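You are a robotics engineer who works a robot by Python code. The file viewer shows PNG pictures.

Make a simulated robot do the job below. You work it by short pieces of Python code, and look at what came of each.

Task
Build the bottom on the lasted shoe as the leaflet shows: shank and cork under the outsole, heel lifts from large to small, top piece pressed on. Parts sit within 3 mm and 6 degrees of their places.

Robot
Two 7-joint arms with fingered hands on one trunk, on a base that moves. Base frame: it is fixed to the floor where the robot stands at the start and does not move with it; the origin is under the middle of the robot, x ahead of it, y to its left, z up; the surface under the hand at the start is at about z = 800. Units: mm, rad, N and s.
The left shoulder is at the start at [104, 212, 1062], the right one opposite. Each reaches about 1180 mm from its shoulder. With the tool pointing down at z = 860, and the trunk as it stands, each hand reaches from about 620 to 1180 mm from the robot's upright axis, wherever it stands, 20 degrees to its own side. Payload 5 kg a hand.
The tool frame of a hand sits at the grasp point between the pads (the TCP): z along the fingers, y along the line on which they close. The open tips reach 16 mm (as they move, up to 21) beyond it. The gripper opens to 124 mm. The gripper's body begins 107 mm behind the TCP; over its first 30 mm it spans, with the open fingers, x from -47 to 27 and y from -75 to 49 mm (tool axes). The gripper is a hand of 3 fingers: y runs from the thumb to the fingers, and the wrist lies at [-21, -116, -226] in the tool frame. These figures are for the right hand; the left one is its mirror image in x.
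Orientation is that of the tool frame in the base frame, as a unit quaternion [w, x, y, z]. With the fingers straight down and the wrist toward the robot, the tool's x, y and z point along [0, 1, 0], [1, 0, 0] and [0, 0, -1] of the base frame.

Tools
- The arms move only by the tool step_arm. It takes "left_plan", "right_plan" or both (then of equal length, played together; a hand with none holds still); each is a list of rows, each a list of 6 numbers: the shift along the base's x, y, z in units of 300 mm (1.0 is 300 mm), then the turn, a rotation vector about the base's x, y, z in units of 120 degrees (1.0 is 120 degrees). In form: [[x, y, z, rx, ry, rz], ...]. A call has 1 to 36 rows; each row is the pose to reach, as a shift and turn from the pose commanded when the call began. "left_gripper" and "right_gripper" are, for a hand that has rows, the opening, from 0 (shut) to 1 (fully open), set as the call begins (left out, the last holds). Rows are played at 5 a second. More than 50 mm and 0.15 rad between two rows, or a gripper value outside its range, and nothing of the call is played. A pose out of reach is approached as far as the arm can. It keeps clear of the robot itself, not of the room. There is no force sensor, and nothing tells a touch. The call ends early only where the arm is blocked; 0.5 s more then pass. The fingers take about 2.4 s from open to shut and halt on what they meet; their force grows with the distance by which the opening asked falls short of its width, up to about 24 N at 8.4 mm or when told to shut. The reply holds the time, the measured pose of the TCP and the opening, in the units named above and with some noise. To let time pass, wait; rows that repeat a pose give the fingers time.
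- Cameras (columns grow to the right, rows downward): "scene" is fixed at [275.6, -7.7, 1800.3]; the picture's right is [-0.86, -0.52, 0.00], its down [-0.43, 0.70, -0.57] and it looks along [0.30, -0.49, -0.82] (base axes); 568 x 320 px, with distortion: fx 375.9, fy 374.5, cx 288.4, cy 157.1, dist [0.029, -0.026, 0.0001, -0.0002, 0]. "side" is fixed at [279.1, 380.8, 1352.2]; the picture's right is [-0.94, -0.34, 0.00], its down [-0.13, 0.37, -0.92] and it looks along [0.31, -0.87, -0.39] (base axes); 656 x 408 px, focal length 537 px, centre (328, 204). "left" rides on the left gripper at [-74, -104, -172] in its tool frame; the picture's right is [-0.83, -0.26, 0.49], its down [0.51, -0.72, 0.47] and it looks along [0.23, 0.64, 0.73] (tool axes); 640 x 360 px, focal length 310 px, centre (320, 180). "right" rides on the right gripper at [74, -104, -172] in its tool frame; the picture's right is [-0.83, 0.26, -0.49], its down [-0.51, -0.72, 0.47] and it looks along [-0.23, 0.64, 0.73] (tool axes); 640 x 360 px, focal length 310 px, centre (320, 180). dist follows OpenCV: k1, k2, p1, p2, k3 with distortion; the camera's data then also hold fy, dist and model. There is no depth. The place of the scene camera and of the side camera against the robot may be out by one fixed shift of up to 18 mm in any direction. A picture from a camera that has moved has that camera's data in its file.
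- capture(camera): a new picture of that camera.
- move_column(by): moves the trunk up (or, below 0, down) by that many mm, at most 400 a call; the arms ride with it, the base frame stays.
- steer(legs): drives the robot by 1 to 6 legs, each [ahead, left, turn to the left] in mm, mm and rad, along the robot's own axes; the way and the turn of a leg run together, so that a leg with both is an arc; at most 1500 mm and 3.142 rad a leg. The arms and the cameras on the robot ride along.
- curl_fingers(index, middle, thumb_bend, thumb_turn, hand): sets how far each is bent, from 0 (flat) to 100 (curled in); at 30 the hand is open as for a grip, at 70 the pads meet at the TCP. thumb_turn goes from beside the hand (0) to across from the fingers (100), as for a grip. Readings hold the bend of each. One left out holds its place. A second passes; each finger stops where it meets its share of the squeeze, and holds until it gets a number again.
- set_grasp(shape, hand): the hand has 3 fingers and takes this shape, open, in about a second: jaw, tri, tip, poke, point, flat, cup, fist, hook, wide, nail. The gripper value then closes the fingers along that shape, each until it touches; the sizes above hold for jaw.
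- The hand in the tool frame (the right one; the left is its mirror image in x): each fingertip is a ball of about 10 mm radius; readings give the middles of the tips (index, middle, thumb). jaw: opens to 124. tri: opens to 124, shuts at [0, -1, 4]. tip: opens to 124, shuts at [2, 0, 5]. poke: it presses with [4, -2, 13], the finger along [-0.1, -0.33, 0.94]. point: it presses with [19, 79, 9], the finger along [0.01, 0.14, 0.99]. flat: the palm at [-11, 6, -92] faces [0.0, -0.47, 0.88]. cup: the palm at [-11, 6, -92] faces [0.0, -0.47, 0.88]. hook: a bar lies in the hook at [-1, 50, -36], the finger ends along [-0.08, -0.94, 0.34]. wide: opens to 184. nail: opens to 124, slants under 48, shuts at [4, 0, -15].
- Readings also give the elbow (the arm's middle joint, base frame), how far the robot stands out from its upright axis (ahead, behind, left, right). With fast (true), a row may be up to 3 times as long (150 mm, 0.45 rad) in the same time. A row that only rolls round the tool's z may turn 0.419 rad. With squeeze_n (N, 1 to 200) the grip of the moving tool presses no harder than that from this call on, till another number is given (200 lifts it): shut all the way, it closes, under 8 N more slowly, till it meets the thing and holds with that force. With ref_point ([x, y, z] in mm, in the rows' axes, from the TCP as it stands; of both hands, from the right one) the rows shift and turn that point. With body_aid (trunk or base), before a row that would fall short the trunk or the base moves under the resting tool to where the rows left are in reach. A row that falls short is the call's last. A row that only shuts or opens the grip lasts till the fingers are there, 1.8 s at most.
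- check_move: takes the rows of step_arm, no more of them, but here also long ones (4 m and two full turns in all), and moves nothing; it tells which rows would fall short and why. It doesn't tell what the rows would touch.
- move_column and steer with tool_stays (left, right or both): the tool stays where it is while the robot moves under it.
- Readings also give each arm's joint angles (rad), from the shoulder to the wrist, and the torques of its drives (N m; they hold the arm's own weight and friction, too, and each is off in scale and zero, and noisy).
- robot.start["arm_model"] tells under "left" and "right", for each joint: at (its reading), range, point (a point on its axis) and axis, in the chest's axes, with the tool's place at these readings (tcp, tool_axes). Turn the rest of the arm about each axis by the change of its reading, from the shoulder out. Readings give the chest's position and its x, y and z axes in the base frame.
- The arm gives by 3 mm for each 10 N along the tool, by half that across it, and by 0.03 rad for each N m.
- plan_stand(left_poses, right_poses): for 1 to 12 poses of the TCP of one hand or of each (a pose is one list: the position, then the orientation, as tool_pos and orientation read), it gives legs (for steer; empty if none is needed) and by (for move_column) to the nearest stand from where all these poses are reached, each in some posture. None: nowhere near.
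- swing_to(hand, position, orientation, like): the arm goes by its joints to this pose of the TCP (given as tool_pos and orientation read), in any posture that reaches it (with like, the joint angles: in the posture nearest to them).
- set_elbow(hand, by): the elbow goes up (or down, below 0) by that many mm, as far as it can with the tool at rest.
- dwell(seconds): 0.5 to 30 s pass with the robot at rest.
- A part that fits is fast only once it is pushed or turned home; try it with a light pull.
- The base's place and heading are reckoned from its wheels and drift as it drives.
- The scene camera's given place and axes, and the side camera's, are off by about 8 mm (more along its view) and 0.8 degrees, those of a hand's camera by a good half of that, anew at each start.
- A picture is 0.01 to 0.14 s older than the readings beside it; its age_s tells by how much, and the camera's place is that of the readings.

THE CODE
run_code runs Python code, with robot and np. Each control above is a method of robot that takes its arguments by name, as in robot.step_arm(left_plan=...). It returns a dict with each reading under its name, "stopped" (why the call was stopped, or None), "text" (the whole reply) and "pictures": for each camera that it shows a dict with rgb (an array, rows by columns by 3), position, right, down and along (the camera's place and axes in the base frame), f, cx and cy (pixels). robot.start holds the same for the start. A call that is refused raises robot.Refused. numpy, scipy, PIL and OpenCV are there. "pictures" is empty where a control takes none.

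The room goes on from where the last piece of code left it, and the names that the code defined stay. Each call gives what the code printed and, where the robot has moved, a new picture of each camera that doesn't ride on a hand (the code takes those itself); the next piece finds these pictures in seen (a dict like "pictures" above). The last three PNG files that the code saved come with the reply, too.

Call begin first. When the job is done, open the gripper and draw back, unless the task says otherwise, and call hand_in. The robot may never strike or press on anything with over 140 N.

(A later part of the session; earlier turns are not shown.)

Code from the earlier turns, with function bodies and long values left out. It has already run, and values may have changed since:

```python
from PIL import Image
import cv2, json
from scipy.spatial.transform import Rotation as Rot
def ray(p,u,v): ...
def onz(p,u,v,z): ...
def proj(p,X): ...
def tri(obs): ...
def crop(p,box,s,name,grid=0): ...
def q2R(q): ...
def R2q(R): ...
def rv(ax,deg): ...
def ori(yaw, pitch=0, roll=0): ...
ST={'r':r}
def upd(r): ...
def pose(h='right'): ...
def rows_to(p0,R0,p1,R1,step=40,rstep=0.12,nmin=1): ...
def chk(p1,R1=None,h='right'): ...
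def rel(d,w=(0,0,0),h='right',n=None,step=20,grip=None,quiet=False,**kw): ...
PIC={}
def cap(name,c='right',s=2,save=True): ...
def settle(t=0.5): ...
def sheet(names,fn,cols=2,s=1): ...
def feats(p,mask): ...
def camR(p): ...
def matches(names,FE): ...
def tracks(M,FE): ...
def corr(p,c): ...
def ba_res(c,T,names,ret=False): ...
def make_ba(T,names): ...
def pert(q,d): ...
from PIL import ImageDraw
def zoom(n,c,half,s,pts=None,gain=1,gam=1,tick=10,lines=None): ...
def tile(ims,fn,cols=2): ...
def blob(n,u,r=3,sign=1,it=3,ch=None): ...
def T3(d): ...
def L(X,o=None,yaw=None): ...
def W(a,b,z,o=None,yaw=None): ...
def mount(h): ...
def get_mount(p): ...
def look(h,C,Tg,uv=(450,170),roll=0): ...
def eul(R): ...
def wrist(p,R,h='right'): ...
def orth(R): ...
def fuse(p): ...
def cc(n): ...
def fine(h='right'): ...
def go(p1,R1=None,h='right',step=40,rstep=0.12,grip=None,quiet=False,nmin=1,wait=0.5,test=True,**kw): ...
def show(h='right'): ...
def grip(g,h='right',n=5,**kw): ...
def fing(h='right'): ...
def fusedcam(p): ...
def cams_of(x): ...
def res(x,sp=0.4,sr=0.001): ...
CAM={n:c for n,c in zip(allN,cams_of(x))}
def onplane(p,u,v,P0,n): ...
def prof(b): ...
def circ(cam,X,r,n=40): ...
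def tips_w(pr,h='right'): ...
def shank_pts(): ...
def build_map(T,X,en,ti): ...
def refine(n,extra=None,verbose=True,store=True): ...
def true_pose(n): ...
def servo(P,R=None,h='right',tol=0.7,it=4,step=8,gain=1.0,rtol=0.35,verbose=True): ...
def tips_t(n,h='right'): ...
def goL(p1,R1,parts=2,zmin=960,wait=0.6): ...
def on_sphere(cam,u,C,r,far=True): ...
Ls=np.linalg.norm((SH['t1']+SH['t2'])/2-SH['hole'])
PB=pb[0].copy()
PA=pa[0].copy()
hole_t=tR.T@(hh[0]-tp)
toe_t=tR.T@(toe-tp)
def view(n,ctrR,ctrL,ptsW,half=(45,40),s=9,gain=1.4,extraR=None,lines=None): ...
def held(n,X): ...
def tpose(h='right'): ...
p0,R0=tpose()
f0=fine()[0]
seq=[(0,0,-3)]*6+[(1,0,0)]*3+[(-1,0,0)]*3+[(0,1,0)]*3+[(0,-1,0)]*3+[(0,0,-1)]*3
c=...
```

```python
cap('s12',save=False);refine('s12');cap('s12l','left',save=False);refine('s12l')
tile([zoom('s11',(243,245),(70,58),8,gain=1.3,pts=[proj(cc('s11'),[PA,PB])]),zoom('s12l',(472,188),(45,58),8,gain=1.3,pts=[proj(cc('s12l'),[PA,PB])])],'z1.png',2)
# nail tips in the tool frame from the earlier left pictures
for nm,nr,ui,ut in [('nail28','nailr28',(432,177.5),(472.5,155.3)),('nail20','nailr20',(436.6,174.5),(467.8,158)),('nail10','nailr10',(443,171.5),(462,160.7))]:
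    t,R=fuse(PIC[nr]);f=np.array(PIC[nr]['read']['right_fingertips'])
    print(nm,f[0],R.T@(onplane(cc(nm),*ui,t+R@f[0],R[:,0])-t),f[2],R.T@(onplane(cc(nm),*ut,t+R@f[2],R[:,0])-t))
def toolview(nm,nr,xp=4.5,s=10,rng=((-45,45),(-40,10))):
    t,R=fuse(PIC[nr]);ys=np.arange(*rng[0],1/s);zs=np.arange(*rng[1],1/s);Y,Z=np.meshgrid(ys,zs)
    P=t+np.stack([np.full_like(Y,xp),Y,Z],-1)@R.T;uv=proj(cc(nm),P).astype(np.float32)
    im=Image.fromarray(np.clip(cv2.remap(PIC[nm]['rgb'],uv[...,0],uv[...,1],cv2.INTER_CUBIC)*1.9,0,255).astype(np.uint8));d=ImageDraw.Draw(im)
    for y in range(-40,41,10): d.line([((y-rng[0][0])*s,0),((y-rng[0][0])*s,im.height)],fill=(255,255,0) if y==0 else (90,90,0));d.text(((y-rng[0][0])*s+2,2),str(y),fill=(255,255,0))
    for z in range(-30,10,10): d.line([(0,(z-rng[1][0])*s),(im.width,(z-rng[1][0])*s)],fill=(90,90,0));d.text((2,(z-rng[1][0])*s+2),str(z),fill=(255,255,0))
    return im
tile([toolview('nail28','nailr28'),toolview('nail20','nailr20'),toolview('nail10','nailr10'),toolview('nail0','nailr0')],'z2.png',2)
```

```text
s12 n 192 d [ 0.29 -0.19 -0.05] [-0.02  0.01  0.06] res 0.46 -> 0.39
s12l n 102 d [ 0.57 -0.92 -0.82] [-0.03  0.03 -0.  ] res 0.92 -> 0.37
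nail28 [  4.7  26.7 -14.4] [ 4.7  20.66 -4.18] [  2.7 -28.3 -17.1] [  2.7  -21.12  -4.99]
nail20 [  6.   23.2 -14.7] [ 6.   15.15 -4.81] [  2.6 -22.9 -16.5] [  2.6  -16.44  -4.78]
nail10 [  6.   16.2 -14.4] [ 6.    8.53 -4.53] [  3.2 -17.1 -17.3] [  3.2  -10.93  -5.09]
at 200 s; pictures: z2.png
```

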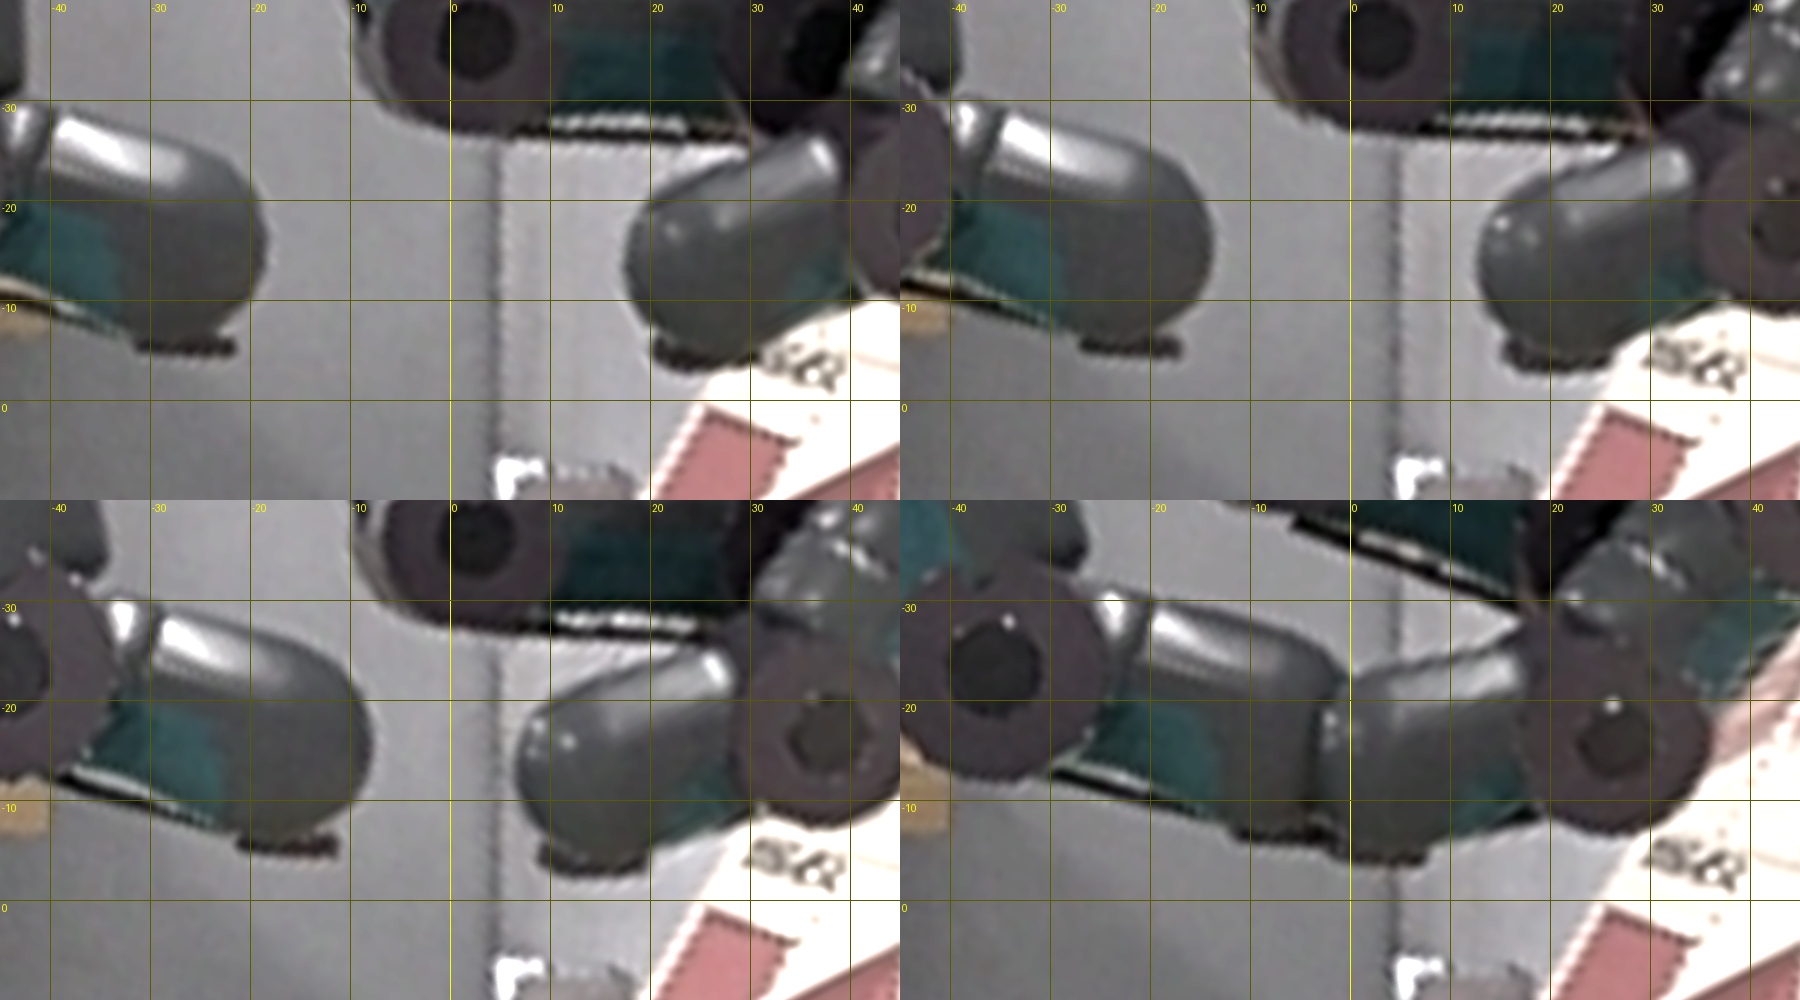

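View /workdir/runs/start0/z1.png

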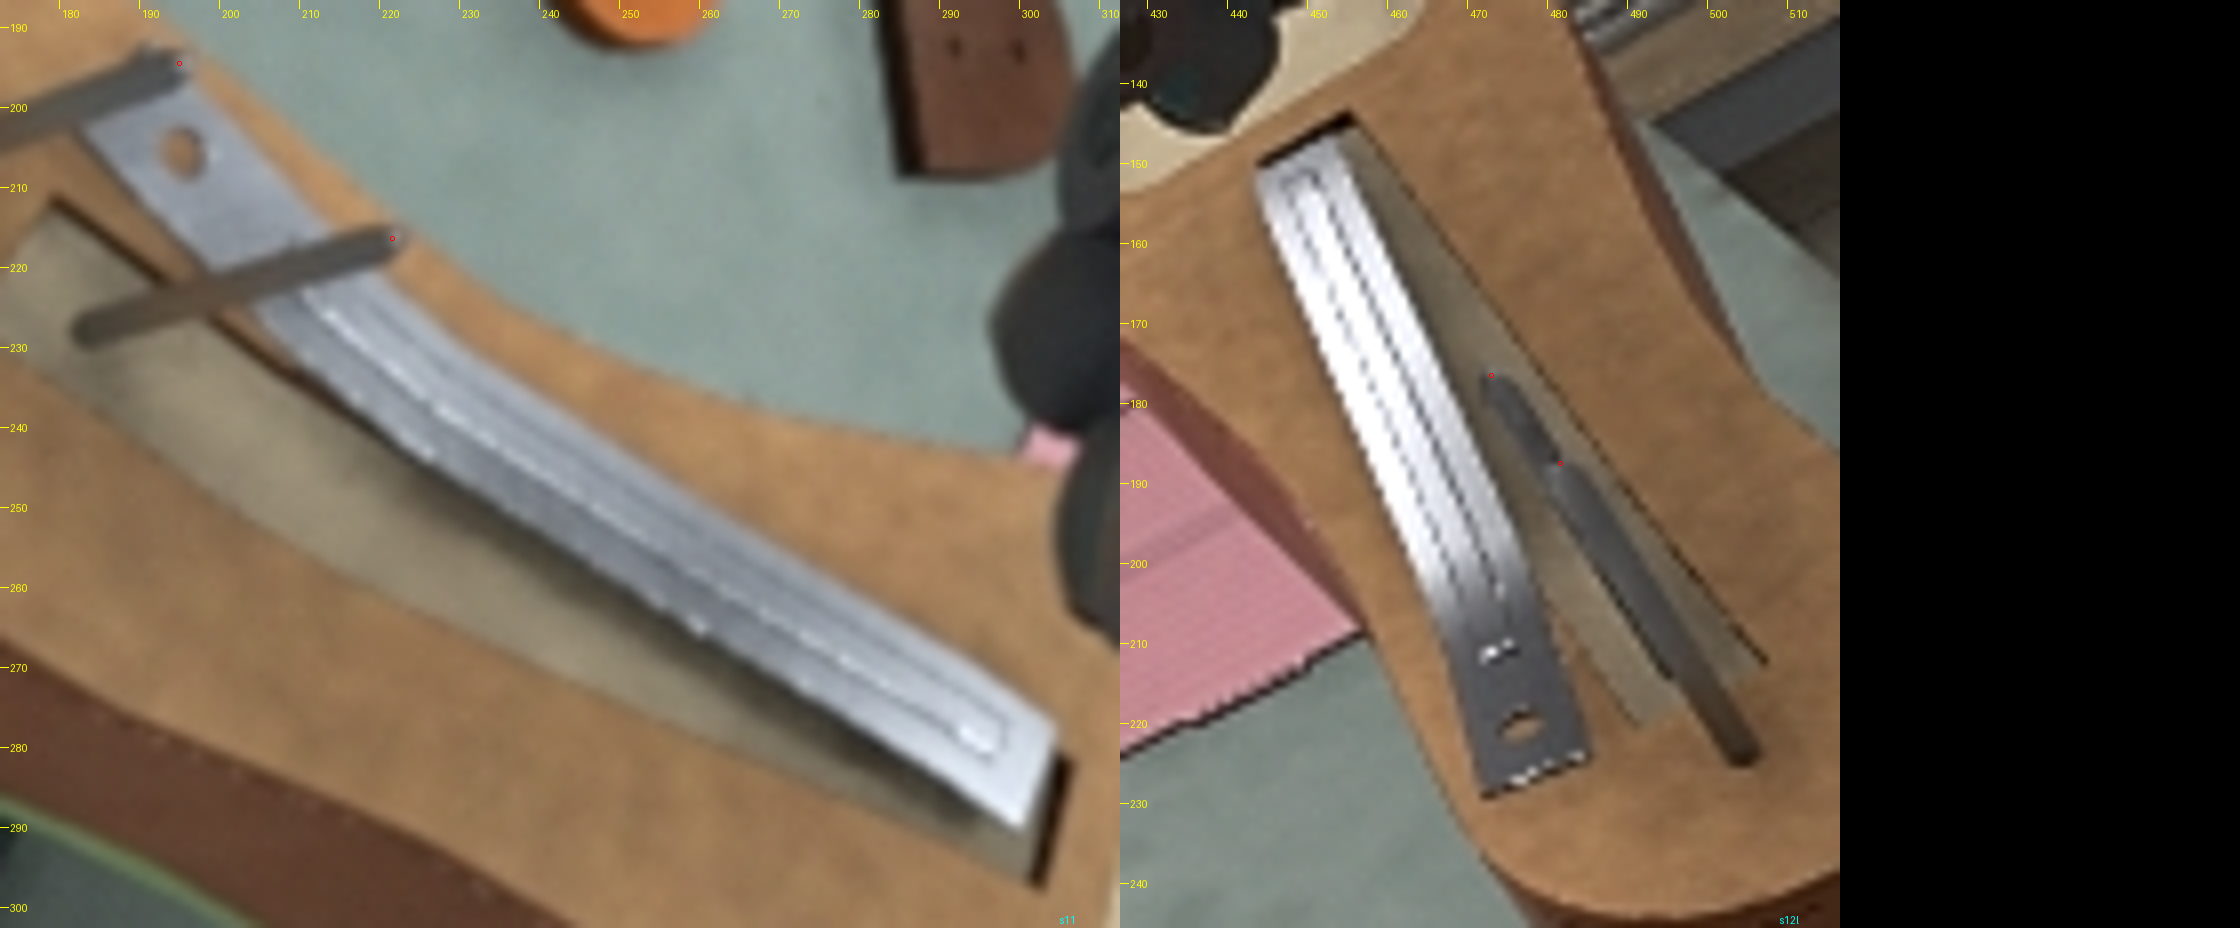

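```python
S2={}
for k,d in {'hole':{'s11':(195.6,205.8),'s12l':(476.4,220)},'t1':{'s11':(300,290),'s12l':(453,146.3)},'t2':{'s11':(304.7,277),'s12l':(443.3,151.3)},'h1':{'s11':(182.7,202.3),'s12l':(485.3,223.6)}}.items():
    X,e=T3(d);S2[k]=X;print(k,L(X),e)
nL=W(1,0,0)-W(0,0,0)
print('near rim')
prof=[]
for u in [(173,232),(185,240.5),(200,250),(220,260.5),(240,269.3),(260,278.3),(280,287.3),(303,297.5)]:
    X=L(onplane(cc('s11'),*u,W(-7.5,0,0),nL));prof.append(X[1:]);print(X)
dv=S2['hole']-(S2['t1']+S2['t2'])/2;y2=np.degrees(np.arctan2(dv[1],dv[0]))-90;print(y2)
n2=np.array([np.cos(np.radians(y2)),np.sin(np.radians(y2)),0])
for u in [(182.7,202.3),(197,219),(210,232),(226,244),(245,256),(260,265.6),(280,278),(300,290)]: print('sh near',L(onplane(cc('s11'),*u,S2['hole']-6.5*n2,n2),S2['hole'],y2))
for u in [(211,213),(222,223),(232,230.5),(250,242.3),(270,254.3),(290,266.6),(304.7,277)]: print('sh far',L(onplane(cc('s11'),*u,S2['hole']+6.5*n2,n2),S2['hole'],y2))
```

```text
hole [ 18.3    2.48 939.5 ] [0.02, 0.02]
t1 [  -3.49 -101.71  974.69] [0.12, 0.12]
t2 [   8.85 -102.5   975.35] [0.28, 0.28]
h1 [ 13.59  12.76 939.26] [0.35, 0.35]
near rim
[ -7.5    5.08 935.43]
[ -7.5   -6.37 935.36]
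[ -7.5  -20.3  936.82]
[ -7.5  -37.43 941.93]
[ -7.5  -53.15 949.65]
[ -7.5  -69.74 957.37]
[ -7.5  -86.97 965.4 ]
[  -7.5  -107.37  975.22]
0.7035964862737956
sh near [ -6.5    9.65 940.4 ]
sh near [ -6.5   -8.08 938.51]
sh near [ -6.5  -23.27 938.85]
sh near [ -6.5  -38.91 943.34]
sh near [ -6.5  -55.7  951.09]
sh near [ -6.5  -69.39 957.23]
sh near [ -6.5  -87.6  965.98]
sh near [  -6.5  -105.73  975.32]
sh far [  6.5  -14.19 938.44]
sh far [  6.5  -26.61 940.14]
sh far [  6.5  -36.66 943.26]
sh far [  6.5  -53.41 950.66]
sh far [  6.5  -71.23 960.13]
sh far [  6.5  -89.78 969.52]
sh far [   6.5  -105.47  975.37]
at 200 s; pictures: none, as the robot has not moved
```

```python
upd(robot.set_grasp(shape='nail',hand='right'))
grip(0.18,n=12,squeeze_n=200);fing()
Rn=ori(y2,1,-25.3)
Cn=W(0,-51,948.2,S2['hole'],y2);print(L(Cn))
Pn=Cn-Rn@np.array([4.5,-0.8,-4.0]);zt=Rn[:,2]
go(Pn-25*zt,Rn,step=12,rstep=0.05)
servo(Pn-7*zt,Rn,it=2,tol=1.0)
def nails(n):
    f=np.array(PIC[n]['read']['right_fingertips']);return held(n,[f[0]+[0,-7.5,10],f[2]+[0,6.5,11.7]])
view('s13',Cn,Cn,lambda:[[PA,PB],nails('s13'),[Cn]],half=(50,45),s=8)
print([L(X,S2['hole'],y2) for X in nails('s13')])
```

```text
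open 23.5 bend [72.0, 93.0, 50.0, 100.0] tips [[5.0, 21.3, -14.5], [-12.6, -5.2, -56.6], [3.5, -22.3, -16.2]]
[ 10.77 -47.96 948.2 ]
right t 207.9 pos [ 552.   -516.28  968.88] yaw,roll,pitch [  0.78 -25.33   1.2 ] open 23.5 q [ 0.23  1.41  0.85  2.36  1.05 -1.62  0.4 ] elb [108.2, -688.5, 1004.3]
 err [ -1.89  -9.29 -16.03] [ 0.03  0.18 -0.16]
 err [ 1.28  1.27 -0.03] [-0.02  0.13 -0.21]
 err [-0.39  0.8   0.05]
s13 n 101 d [-0.51  0.17  0.08] [-0.04 -0.    0.05] res 0.49 -> 0.37
s13l n 96 d [ 0.56 -0.96 -0.77] [-0.01  0.03  0.  ] res 0.88 -> 0.41
[array([ 14.43, -47.81, 955.15]), array([-15.16, -49.46, 955.24])]
at 210 s; pictures: scene, side, z1.png
```

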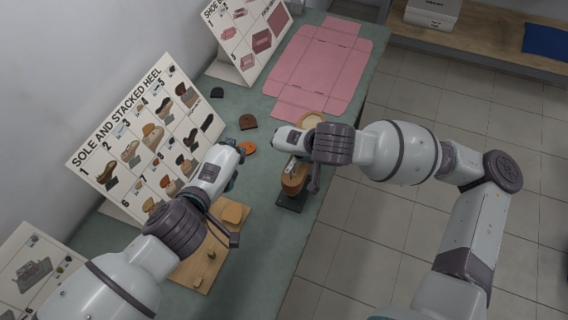

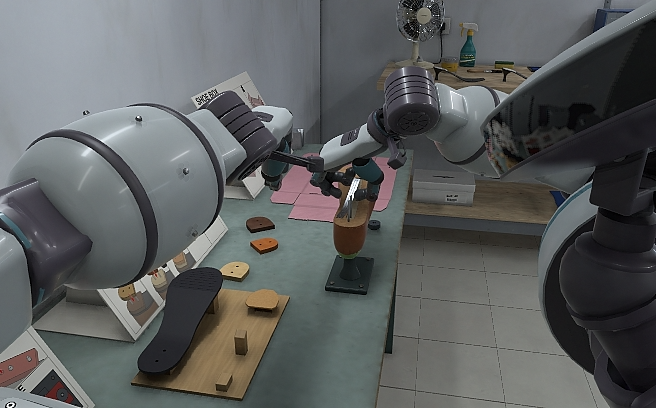

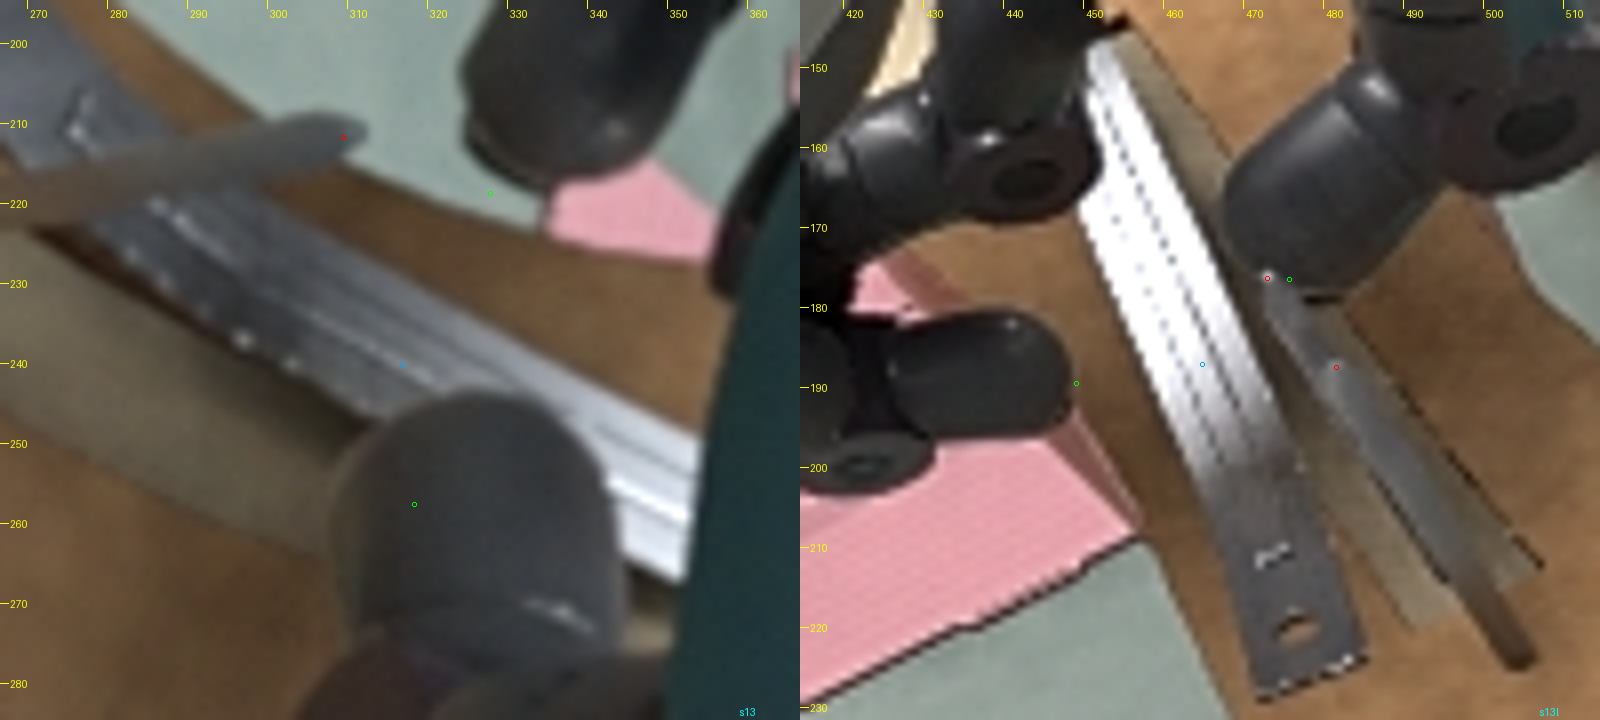

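```python
grip(0.135,n=5);fing()
rel(zt*8.5+np.array([-0.3,0.3,0]),step=2.5,quiet=True);settle(0.5);show();fing()
view('s14',Cn,Cn,lambda:[[PA,PB],nails('s14'),[Cn]],half=(50,45),s=8)
print([L(X,S2['hole'],y2) for X in nails('s14')])
```

```text
open 16.4 bend [73.0, 93.0, 50.0, 100.0] tips [[5.5, 18.7, -13.6], [-12.8, -3.9, -56.4], [2.5, -18.3, -16.3]]
right t 214.0 pos [ 549.61 -528.54  944.74] yaw,roll,pitch [  0.79 -25.37   1.21] open 17.0 q [ 0.21  1.36  0.84  2.37  1.   -1.6   0.36] elb [95.7, -684.0, 977.2]
open 17.0 bend [73.0, 93.0, 50.0, 100.0] tips [[5.2, 18.6, -14.6], [-12.8, -3.9, -56.4], [2.7, -19.8, -15.7]]
s14 n 88 d [ 0.79 -0.07  0.23] [ 0.02 -0.03  0.01] res 0.7 -> 0.47
s14l n 101 d [ 0.54 -0.93 -0.75] [-0.03  0.04 -0.01] res 0.95 -> 0.41
[array([ 12.07, -49.97, 947.13]), array([-12.3 , -52.75, 947.18])]
at 214 s; pictures: scene, side, z1.png
```

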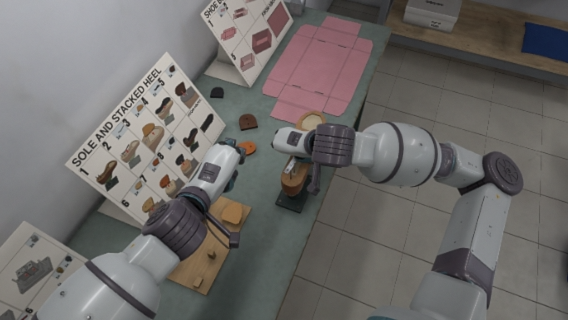

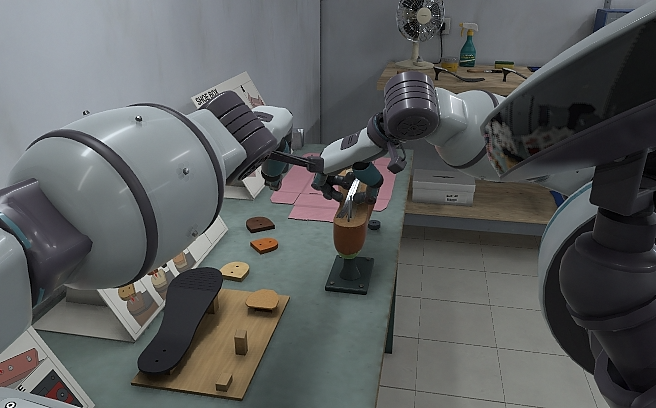

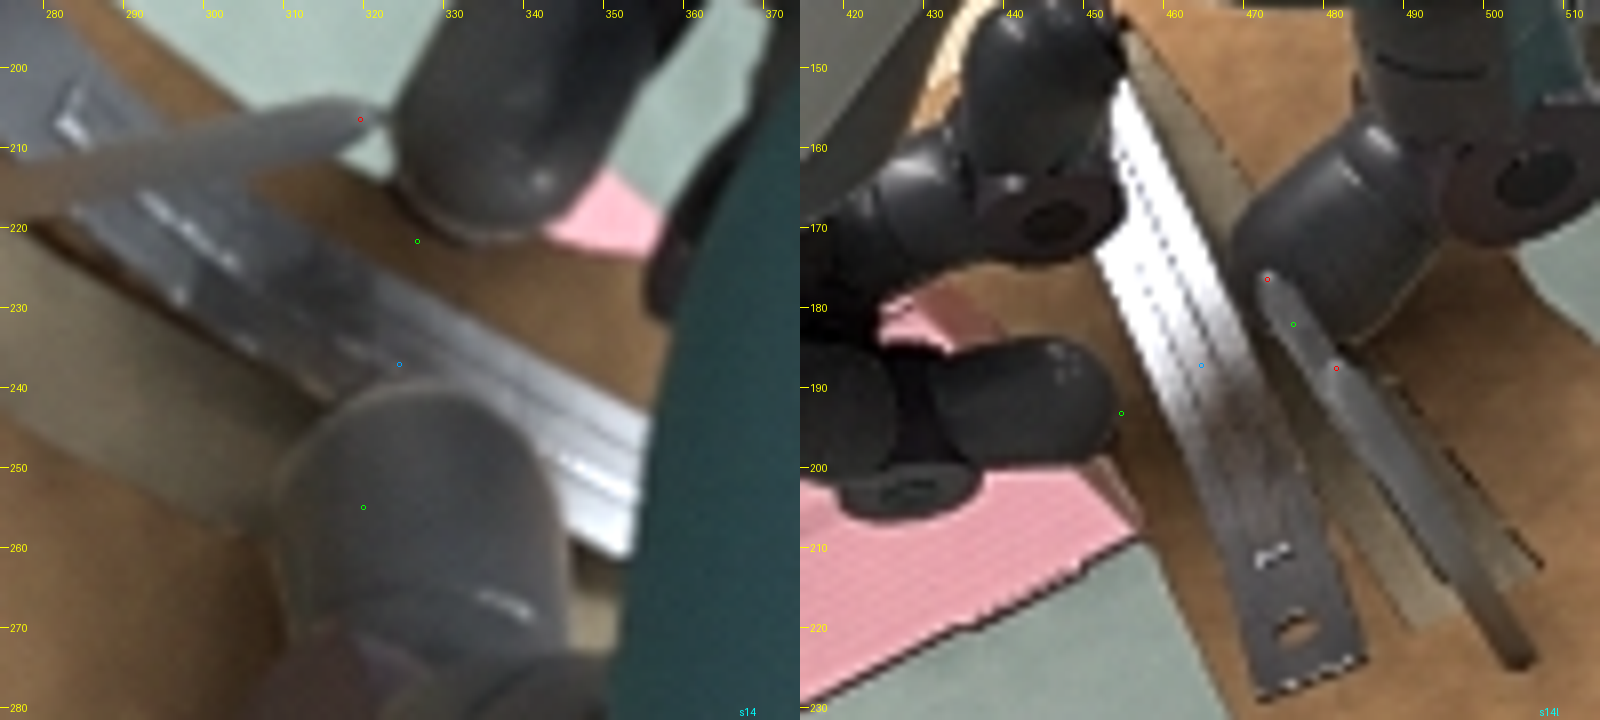

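```python
rel(zt*0.8,quiet=True)
grip(0.0,n=10,squeeze_n=5);fing();settle(0.5);fing();show()
view('s15',Cn,Cn,lambda:[[PA,PB],nails('s15'),[Cn]],half=(50,45),s=8)
print([L(X,S2['hole'],y2) for X in nails('s15')])
```

```text
open 5.6 bend [74.0, 99.0, 50.0, 100.0] tips [[6.3, 12.4, -13.4], [-12.7, -3.9, -69.3], [3.2, -15.7, -16.0]]
open 5.6 bend [74.0, 99.0, 50.0, 100.0] tips [[6.3, 12.4, -13.4], [-12.7, -3.9, -69.3], [3.2, -15.7, -16.0]]
right t 217.6 pos [ 550.4  -528.24  946.35] yaw,roll,pitch [  0.57 -25.37   1.39] open 5.6 q [ 0.21  1.36  0.84  2.37  1.   -1.6   0.36] elb [95.7, -684.0, 977.2]
s15 n 96 d [-0.04  0.16 -0.28] [0.02 0.04 0.03] res 0.66 -> 0.44
s15l n 86 d [ 0.63 -0.94 -0.72] [-0.    0.03 -0.01] res 0.93 -> 0.39
[array([  5.8 , -49.01, 946.43]), array([ -8.33, -51.54, 948.27])]
at 218 s; pictures: scene, side, z1.png
```

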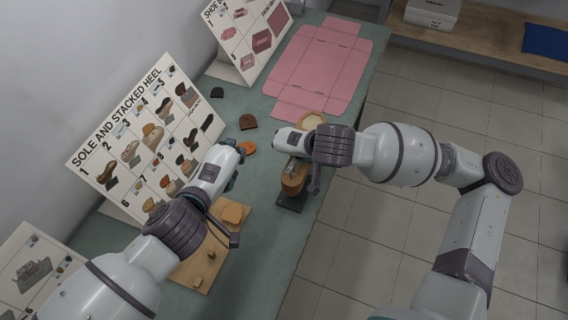

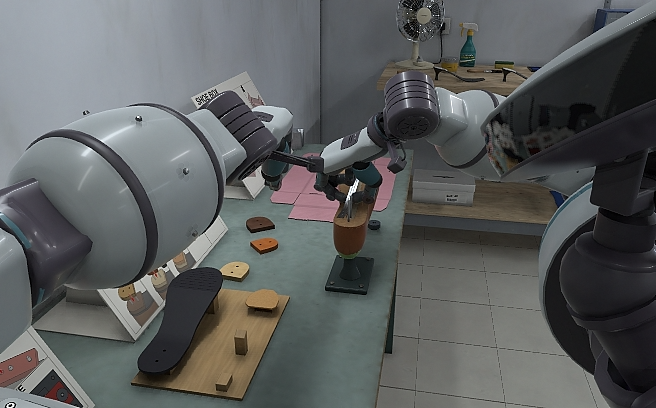

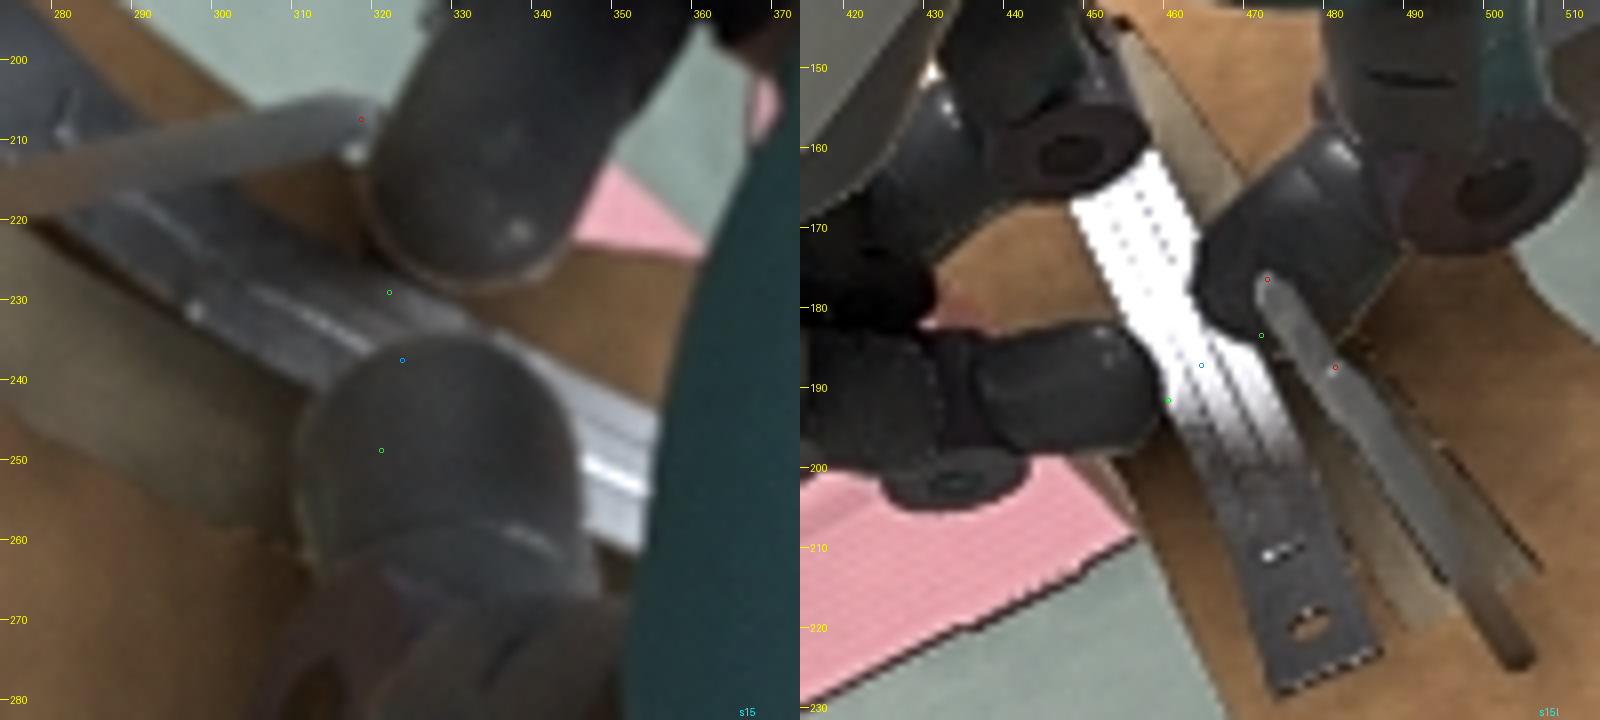

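```python
rel([0,0,9],step=3,quiet=True);settle(0.6);fing();show()
view('s16',Cn+[0,0,8],Cn+[0,0,8],lambda:[[PA,PB],nails('s16'),[Cn]],half=(60,55),s=7)
```

```text
open 0.0 bend [76.0, 97.0, 55.0, 100.0] tips [[7.0, 5.5, -13.9], [-12.7, -4.9, -64.4], [3.3, -9.9, -15.2]]
right t 219.3 pos [ 550.42 -529.15  953.19] yaw,roll,pitch [  0.82 -25.29   1.25] open 0.0 q [ 0.22  1.36  0.85  2.36  1.02 -1.61  0.36] elb [95.2, -687.4, 979.6]
s16 n 89 d [-0.47 -0.45 -0.29] [-0.02  0.03 -0.03] res 0.89 -> 0.4
s16l n 103 d [ 0.49 -0.96 -0.73] [-0.02  0.04 -0.  ] res 0.98 -> 0.4
at 219 s; pictures: scene, side, z1.png
```

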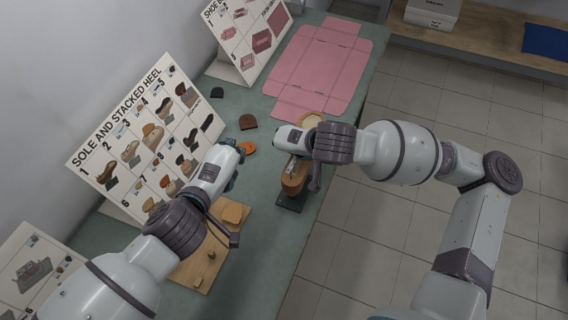

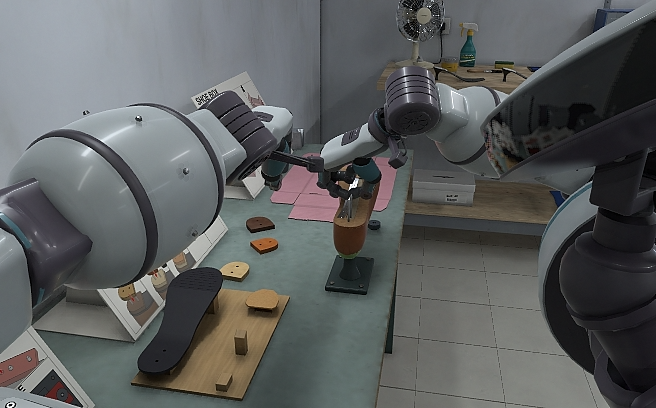

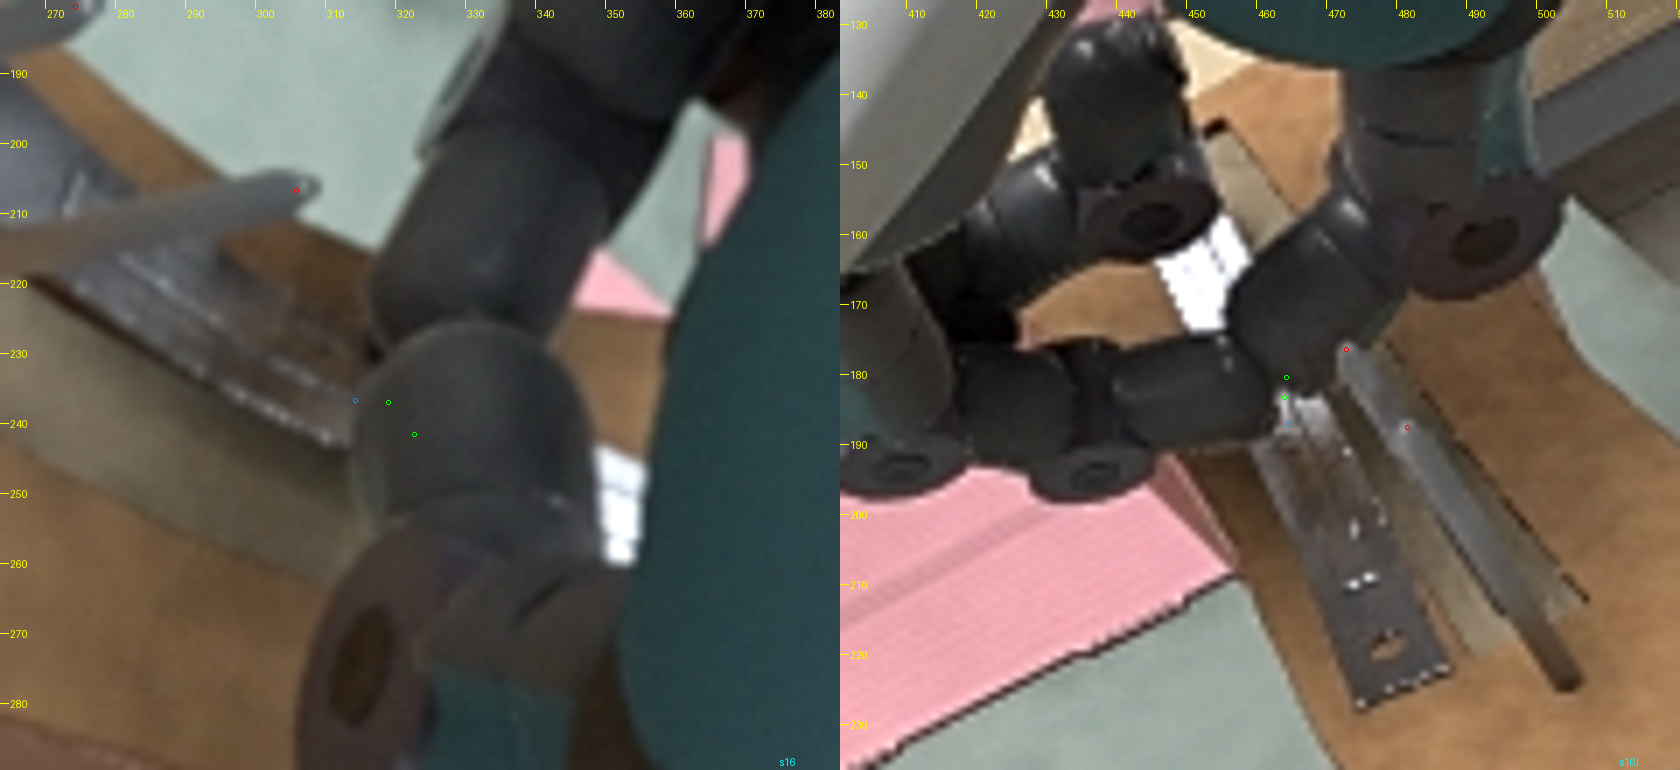

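```python
rel(-zt*12,step=6,quiet=True)
grip(0.135,n=8,squeeze_n=200);fing()
rel([0,0,30],step=10,quiet=True);settle(0.5)
cap('s17',save=False);refine('s17');cap('s17l','left',save=False);refine('s17l')
tile([zoom('s17',proj(cc('s17'),W(10,-40,950)),(70,58),7,gain=1.3,pts=[proj(cc('s17'),[PA,PB]),proj(cc('s17'),list(S2.values()))]),zoom('s17l',(472,188),(45,58),7,gain=1.3,pts=[proj(cc('s17l'),[PA,PB]),proj(cc('s17l'),list(S2.values()))])],'z1.png',2)
```

```text
open 15.3 bend [73.0, 93.0, 50.0, 100.0] tips [[5.7, 18.2, -13.5], [-12.2, -4.2, -56.4], [2.7, -19.4, -17.0]]
s17 n 110 d [ 0.28 -0.62  0.03] [-0.02 -0.02  0.03] res 0.55 -> 0.4
s17l n 89 d [ 0.36 -0.81 -0.72] [-0.01  0.03 -0.01] res 0.93 -> 0.31
at 224 s; pictures: scene, side, z1.png
```

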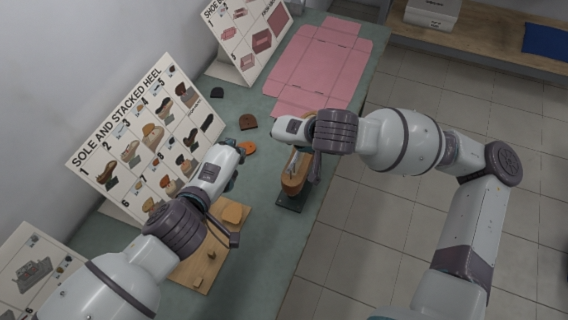

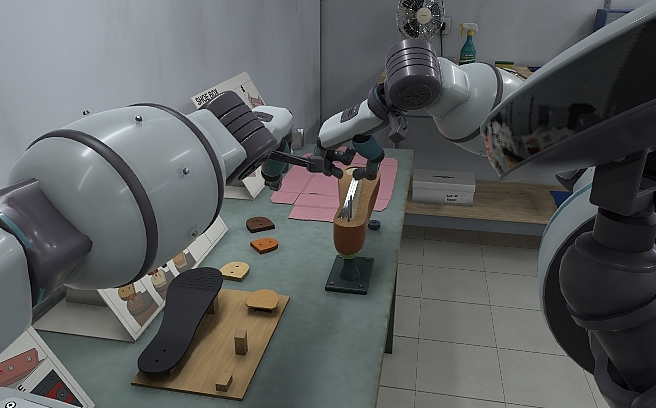

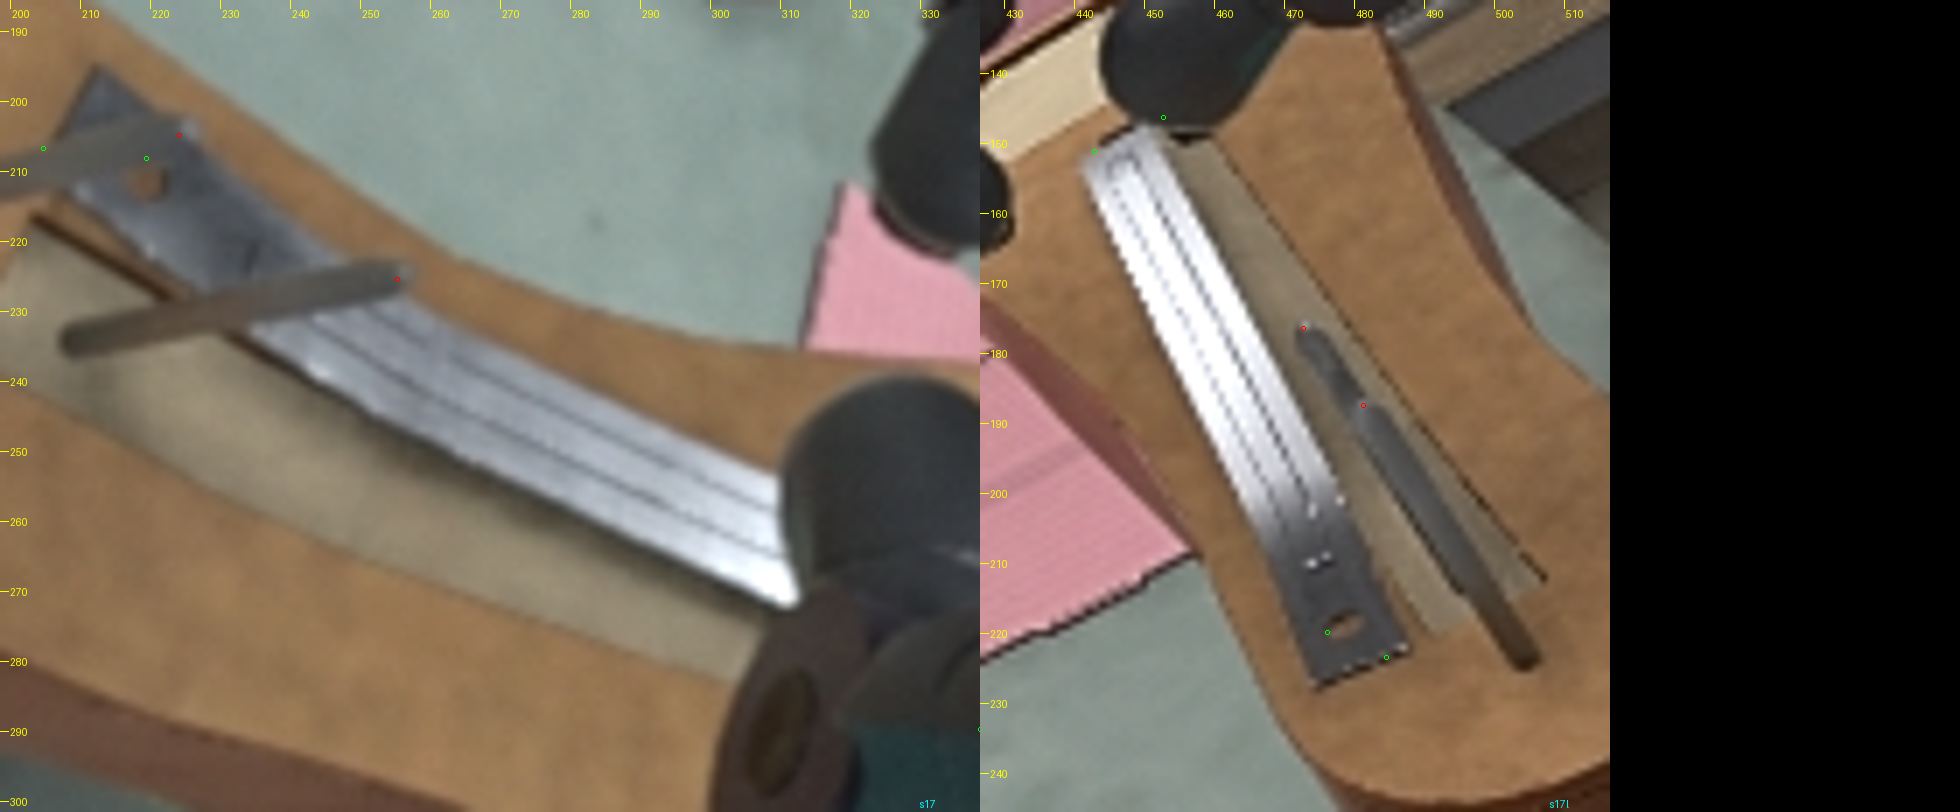

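```python
X,e=T3({'s17':(219.5,211),'s17l':(478.3,218.8)});print(L(X),e);S2['hole']=X
toe2=on_sphere(cc('s17l'),(445.8,149.8),X,Ls);print(L(toe2))
dv=X-toe2;y2=np.degrees(np.arctan2(dv[1],dv[0]))-90;print(y2)
Rn=ori(y2,7,-25.3);zt=ori(y2,0,-25.3)[:,2]
Cn=W(0.8,-49,948.2,S2['hole'],y2);print(L(Cn))
Pn=Cn-Rn@np.array([4.5,-0.8,-4.0])
go(Pn-14*zt,Rn,step=10,rstep=0.05,quiet=True)
servo(Pn-5*zt,Rn,it=2,tol=0.9)
def st(n='_r'):
    cap(n,save=False);refine(n,verbose=False);return true_pose(n)
for k in range(6):
    rel(zt*1.6,quiet=True);settle(0.5);t,R=st()
    print(k,'depth',round((t-Pn)@zt,2),[L(X,S2['hole'],y2) for X in nails('_r')],ST['r']['right_fingertips'],np.array(ST['r']['right_joint torques']))
view('s18',Cn,Cn,lambda:[[PA,PB],nails('s18'),[Cn]],half=(50,45),s=8)
```

```text
[ 16.31   1.86 939.46] [0.29, 0.29]
[   5.17 -103.46  974.65]
3.15757968296829
[ 11.95 -46.95 948.2 ]
 err [ 0.43 -3.04 -8.76] [-0.04 -0.1  -0.25]
 err [0.8  0.88 0.05] [ 0.01 -0.05  0.39]
 err [-0.26 -0.    0.72]
0 depth -2.98 [array([ 12.42, -45.99, 951.1 ]), array([-11.21, -49.27, 951.4 ])] [[5.7, 18.2, -13.5], [-12.2, -4.2, -56.4], [2.7, -19.4, -17.0]] [10.16 22.53 12.14  0.51 -1.17  1.16  0.14]
1 depth -1.92 [array([ 11.59, -45.97, 949.9 ]), array([-12.04, -49.22, 950.21])] [[5.7, 18.2, -13.5], [-12.2, -4.2, -56.4], [2.7, -19.4, -17.0]] [ 9.39 22.46 10.22  0.45 -1.1   1.37  0.12]
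2 depth -0.12 [array([ 11.97, -47.14, 948.46]), array([-11.66, -50.41, 948.8 ])] [[5.7, 18.2, -13.5], [-12.2, -4.2, -56.4], [2.7, -19.4, -17.0]] [10.02 21.64 11.36  0.27 -1.11  1.16  0.16]
3 depth 1.94 [array([ 12.28, -46.95, 946.09]), array([-11.36, -50.19, 946.41])] [[5.7, 18.2, -13.5], [-12.2, -4.2, -56.4], [2.7, -19.4, -17.0]] [ 8.99 23.39 11.36 -0.33 -0.99  1.21  0.04]
4 depth 1.96 [array([ 12.39, -47.21, 946.18]), array([-11.25, -50.44, 946.52])] [[5.7, 18.2, -13.5], [-12.2, -4.2, -56.4], [2.7, -19.4, -17.0]] [10.93 22.59 10.06  0.67 -0.98  0.92 -0.01]
5 depth 2.93 [array([ 12.83, -47.91, 945.44]), array([-10.81, -51.14, 945.77])] [[5.7, 18.2, -13.5], [-12.2, -4.2, -56.4], [2.7, -19.4, -17.0]] [ 8.15 21.69 10.98 -0.07 -0.86  0.74  0.29]
s18 n 123 d [-0.34 -0.01  0.33] [-0.07 -0.04  0.08] res 0.76 -> 0.42
s18l n 101 d [ 0.19 -0.27 -0.67] [0.06 0.03 0.  ] res 0.91 -> 0.44
at 235 s; pictures: scene, side, z1.png
```

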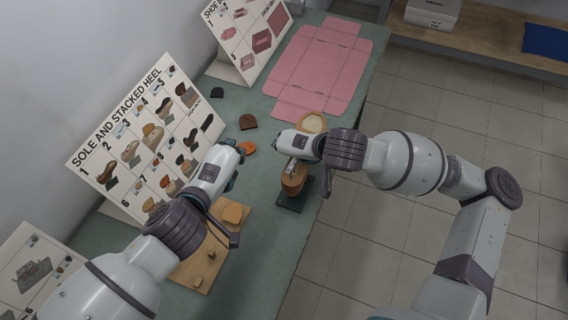

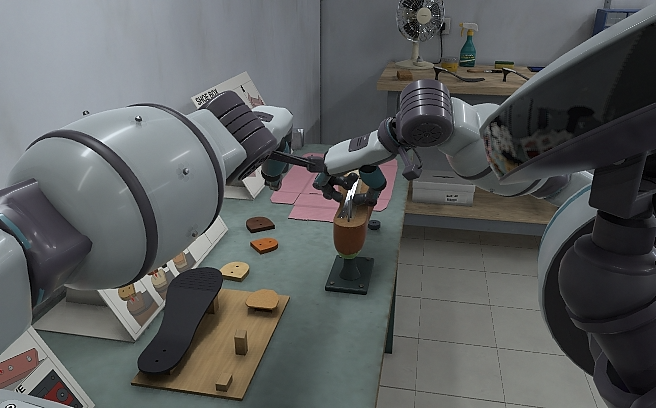

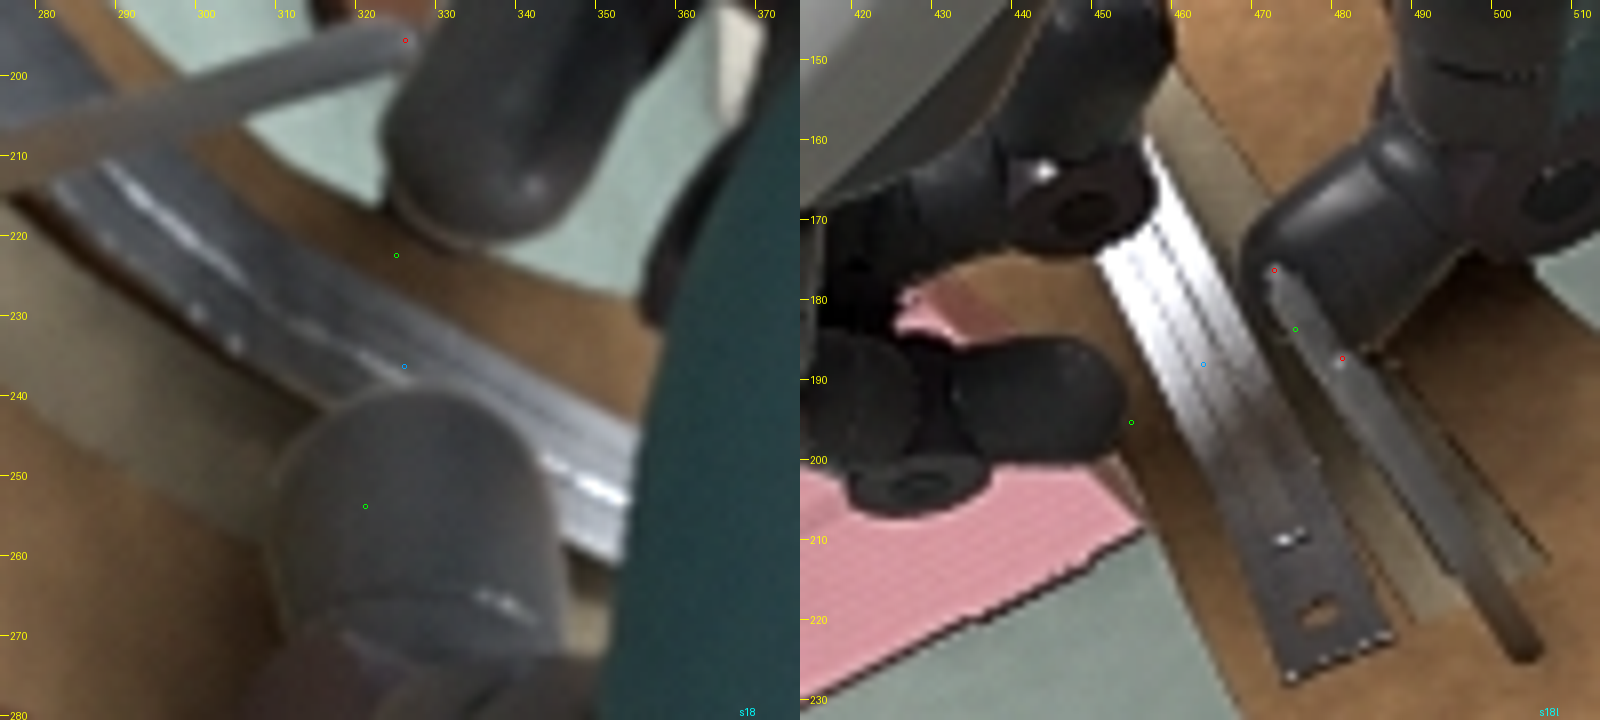

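```python
rel(zt*1.5,quiet=True);settle(0.5);t,R=st();print('depth',round((t-Pn)@zt,2),np.array(ST['r']['right_joint torques']))
grip(0.0,n=10,squeeze_n=7);fing();settle(0.5);fing();t,R=st();print('depth',round((t-Pn)@zt,2),np.array(ST['r']['right_joint torques']))
view('s19',Cn,Cn,lambda:[[PA,PB],nails('s19'),[Cn]],half=(50,45),s=8)
print([L(X,S2['hole'],y2) for X in nails('s19')])
```

```text
depth 2.74 [ 6.5  20.95  9.52  0.14 -1.17  0.01  0.05]
open 6.4 bend [74.0, 98.0, 50.0, 100.0] tips [[6.6, 12.1, -15.5], [-11.4, -4.5, -66.4], [3.0, -14.4, -16.4]]
open 6.4 bend [74.0, 98.0, 50.0, 100.0] tips [[6.6, 12.1, -15.5], [-11.4, -4.5, -66.4], [3.0, -14.4, -16.4]]
depth 3.41 [ 7.73 21.82 10.21  0.44 -0.76 -0.05  0.15]
s19 n 120 d [-0.64 -0.07 -0.05] [-0.03  0.03 -0.04] res 0.73 -> 0.47
s19l n 97 d [ 0.23 -0.14 -0.59] [ 0.06  0.03 -0.01] res 0.91 -> 0.44
[array([  6.59, -47.37, 945.99]), array([ -5.7 , -51.65, 945.41])]
at 239 s; pictures: scene, side, z1.png
```

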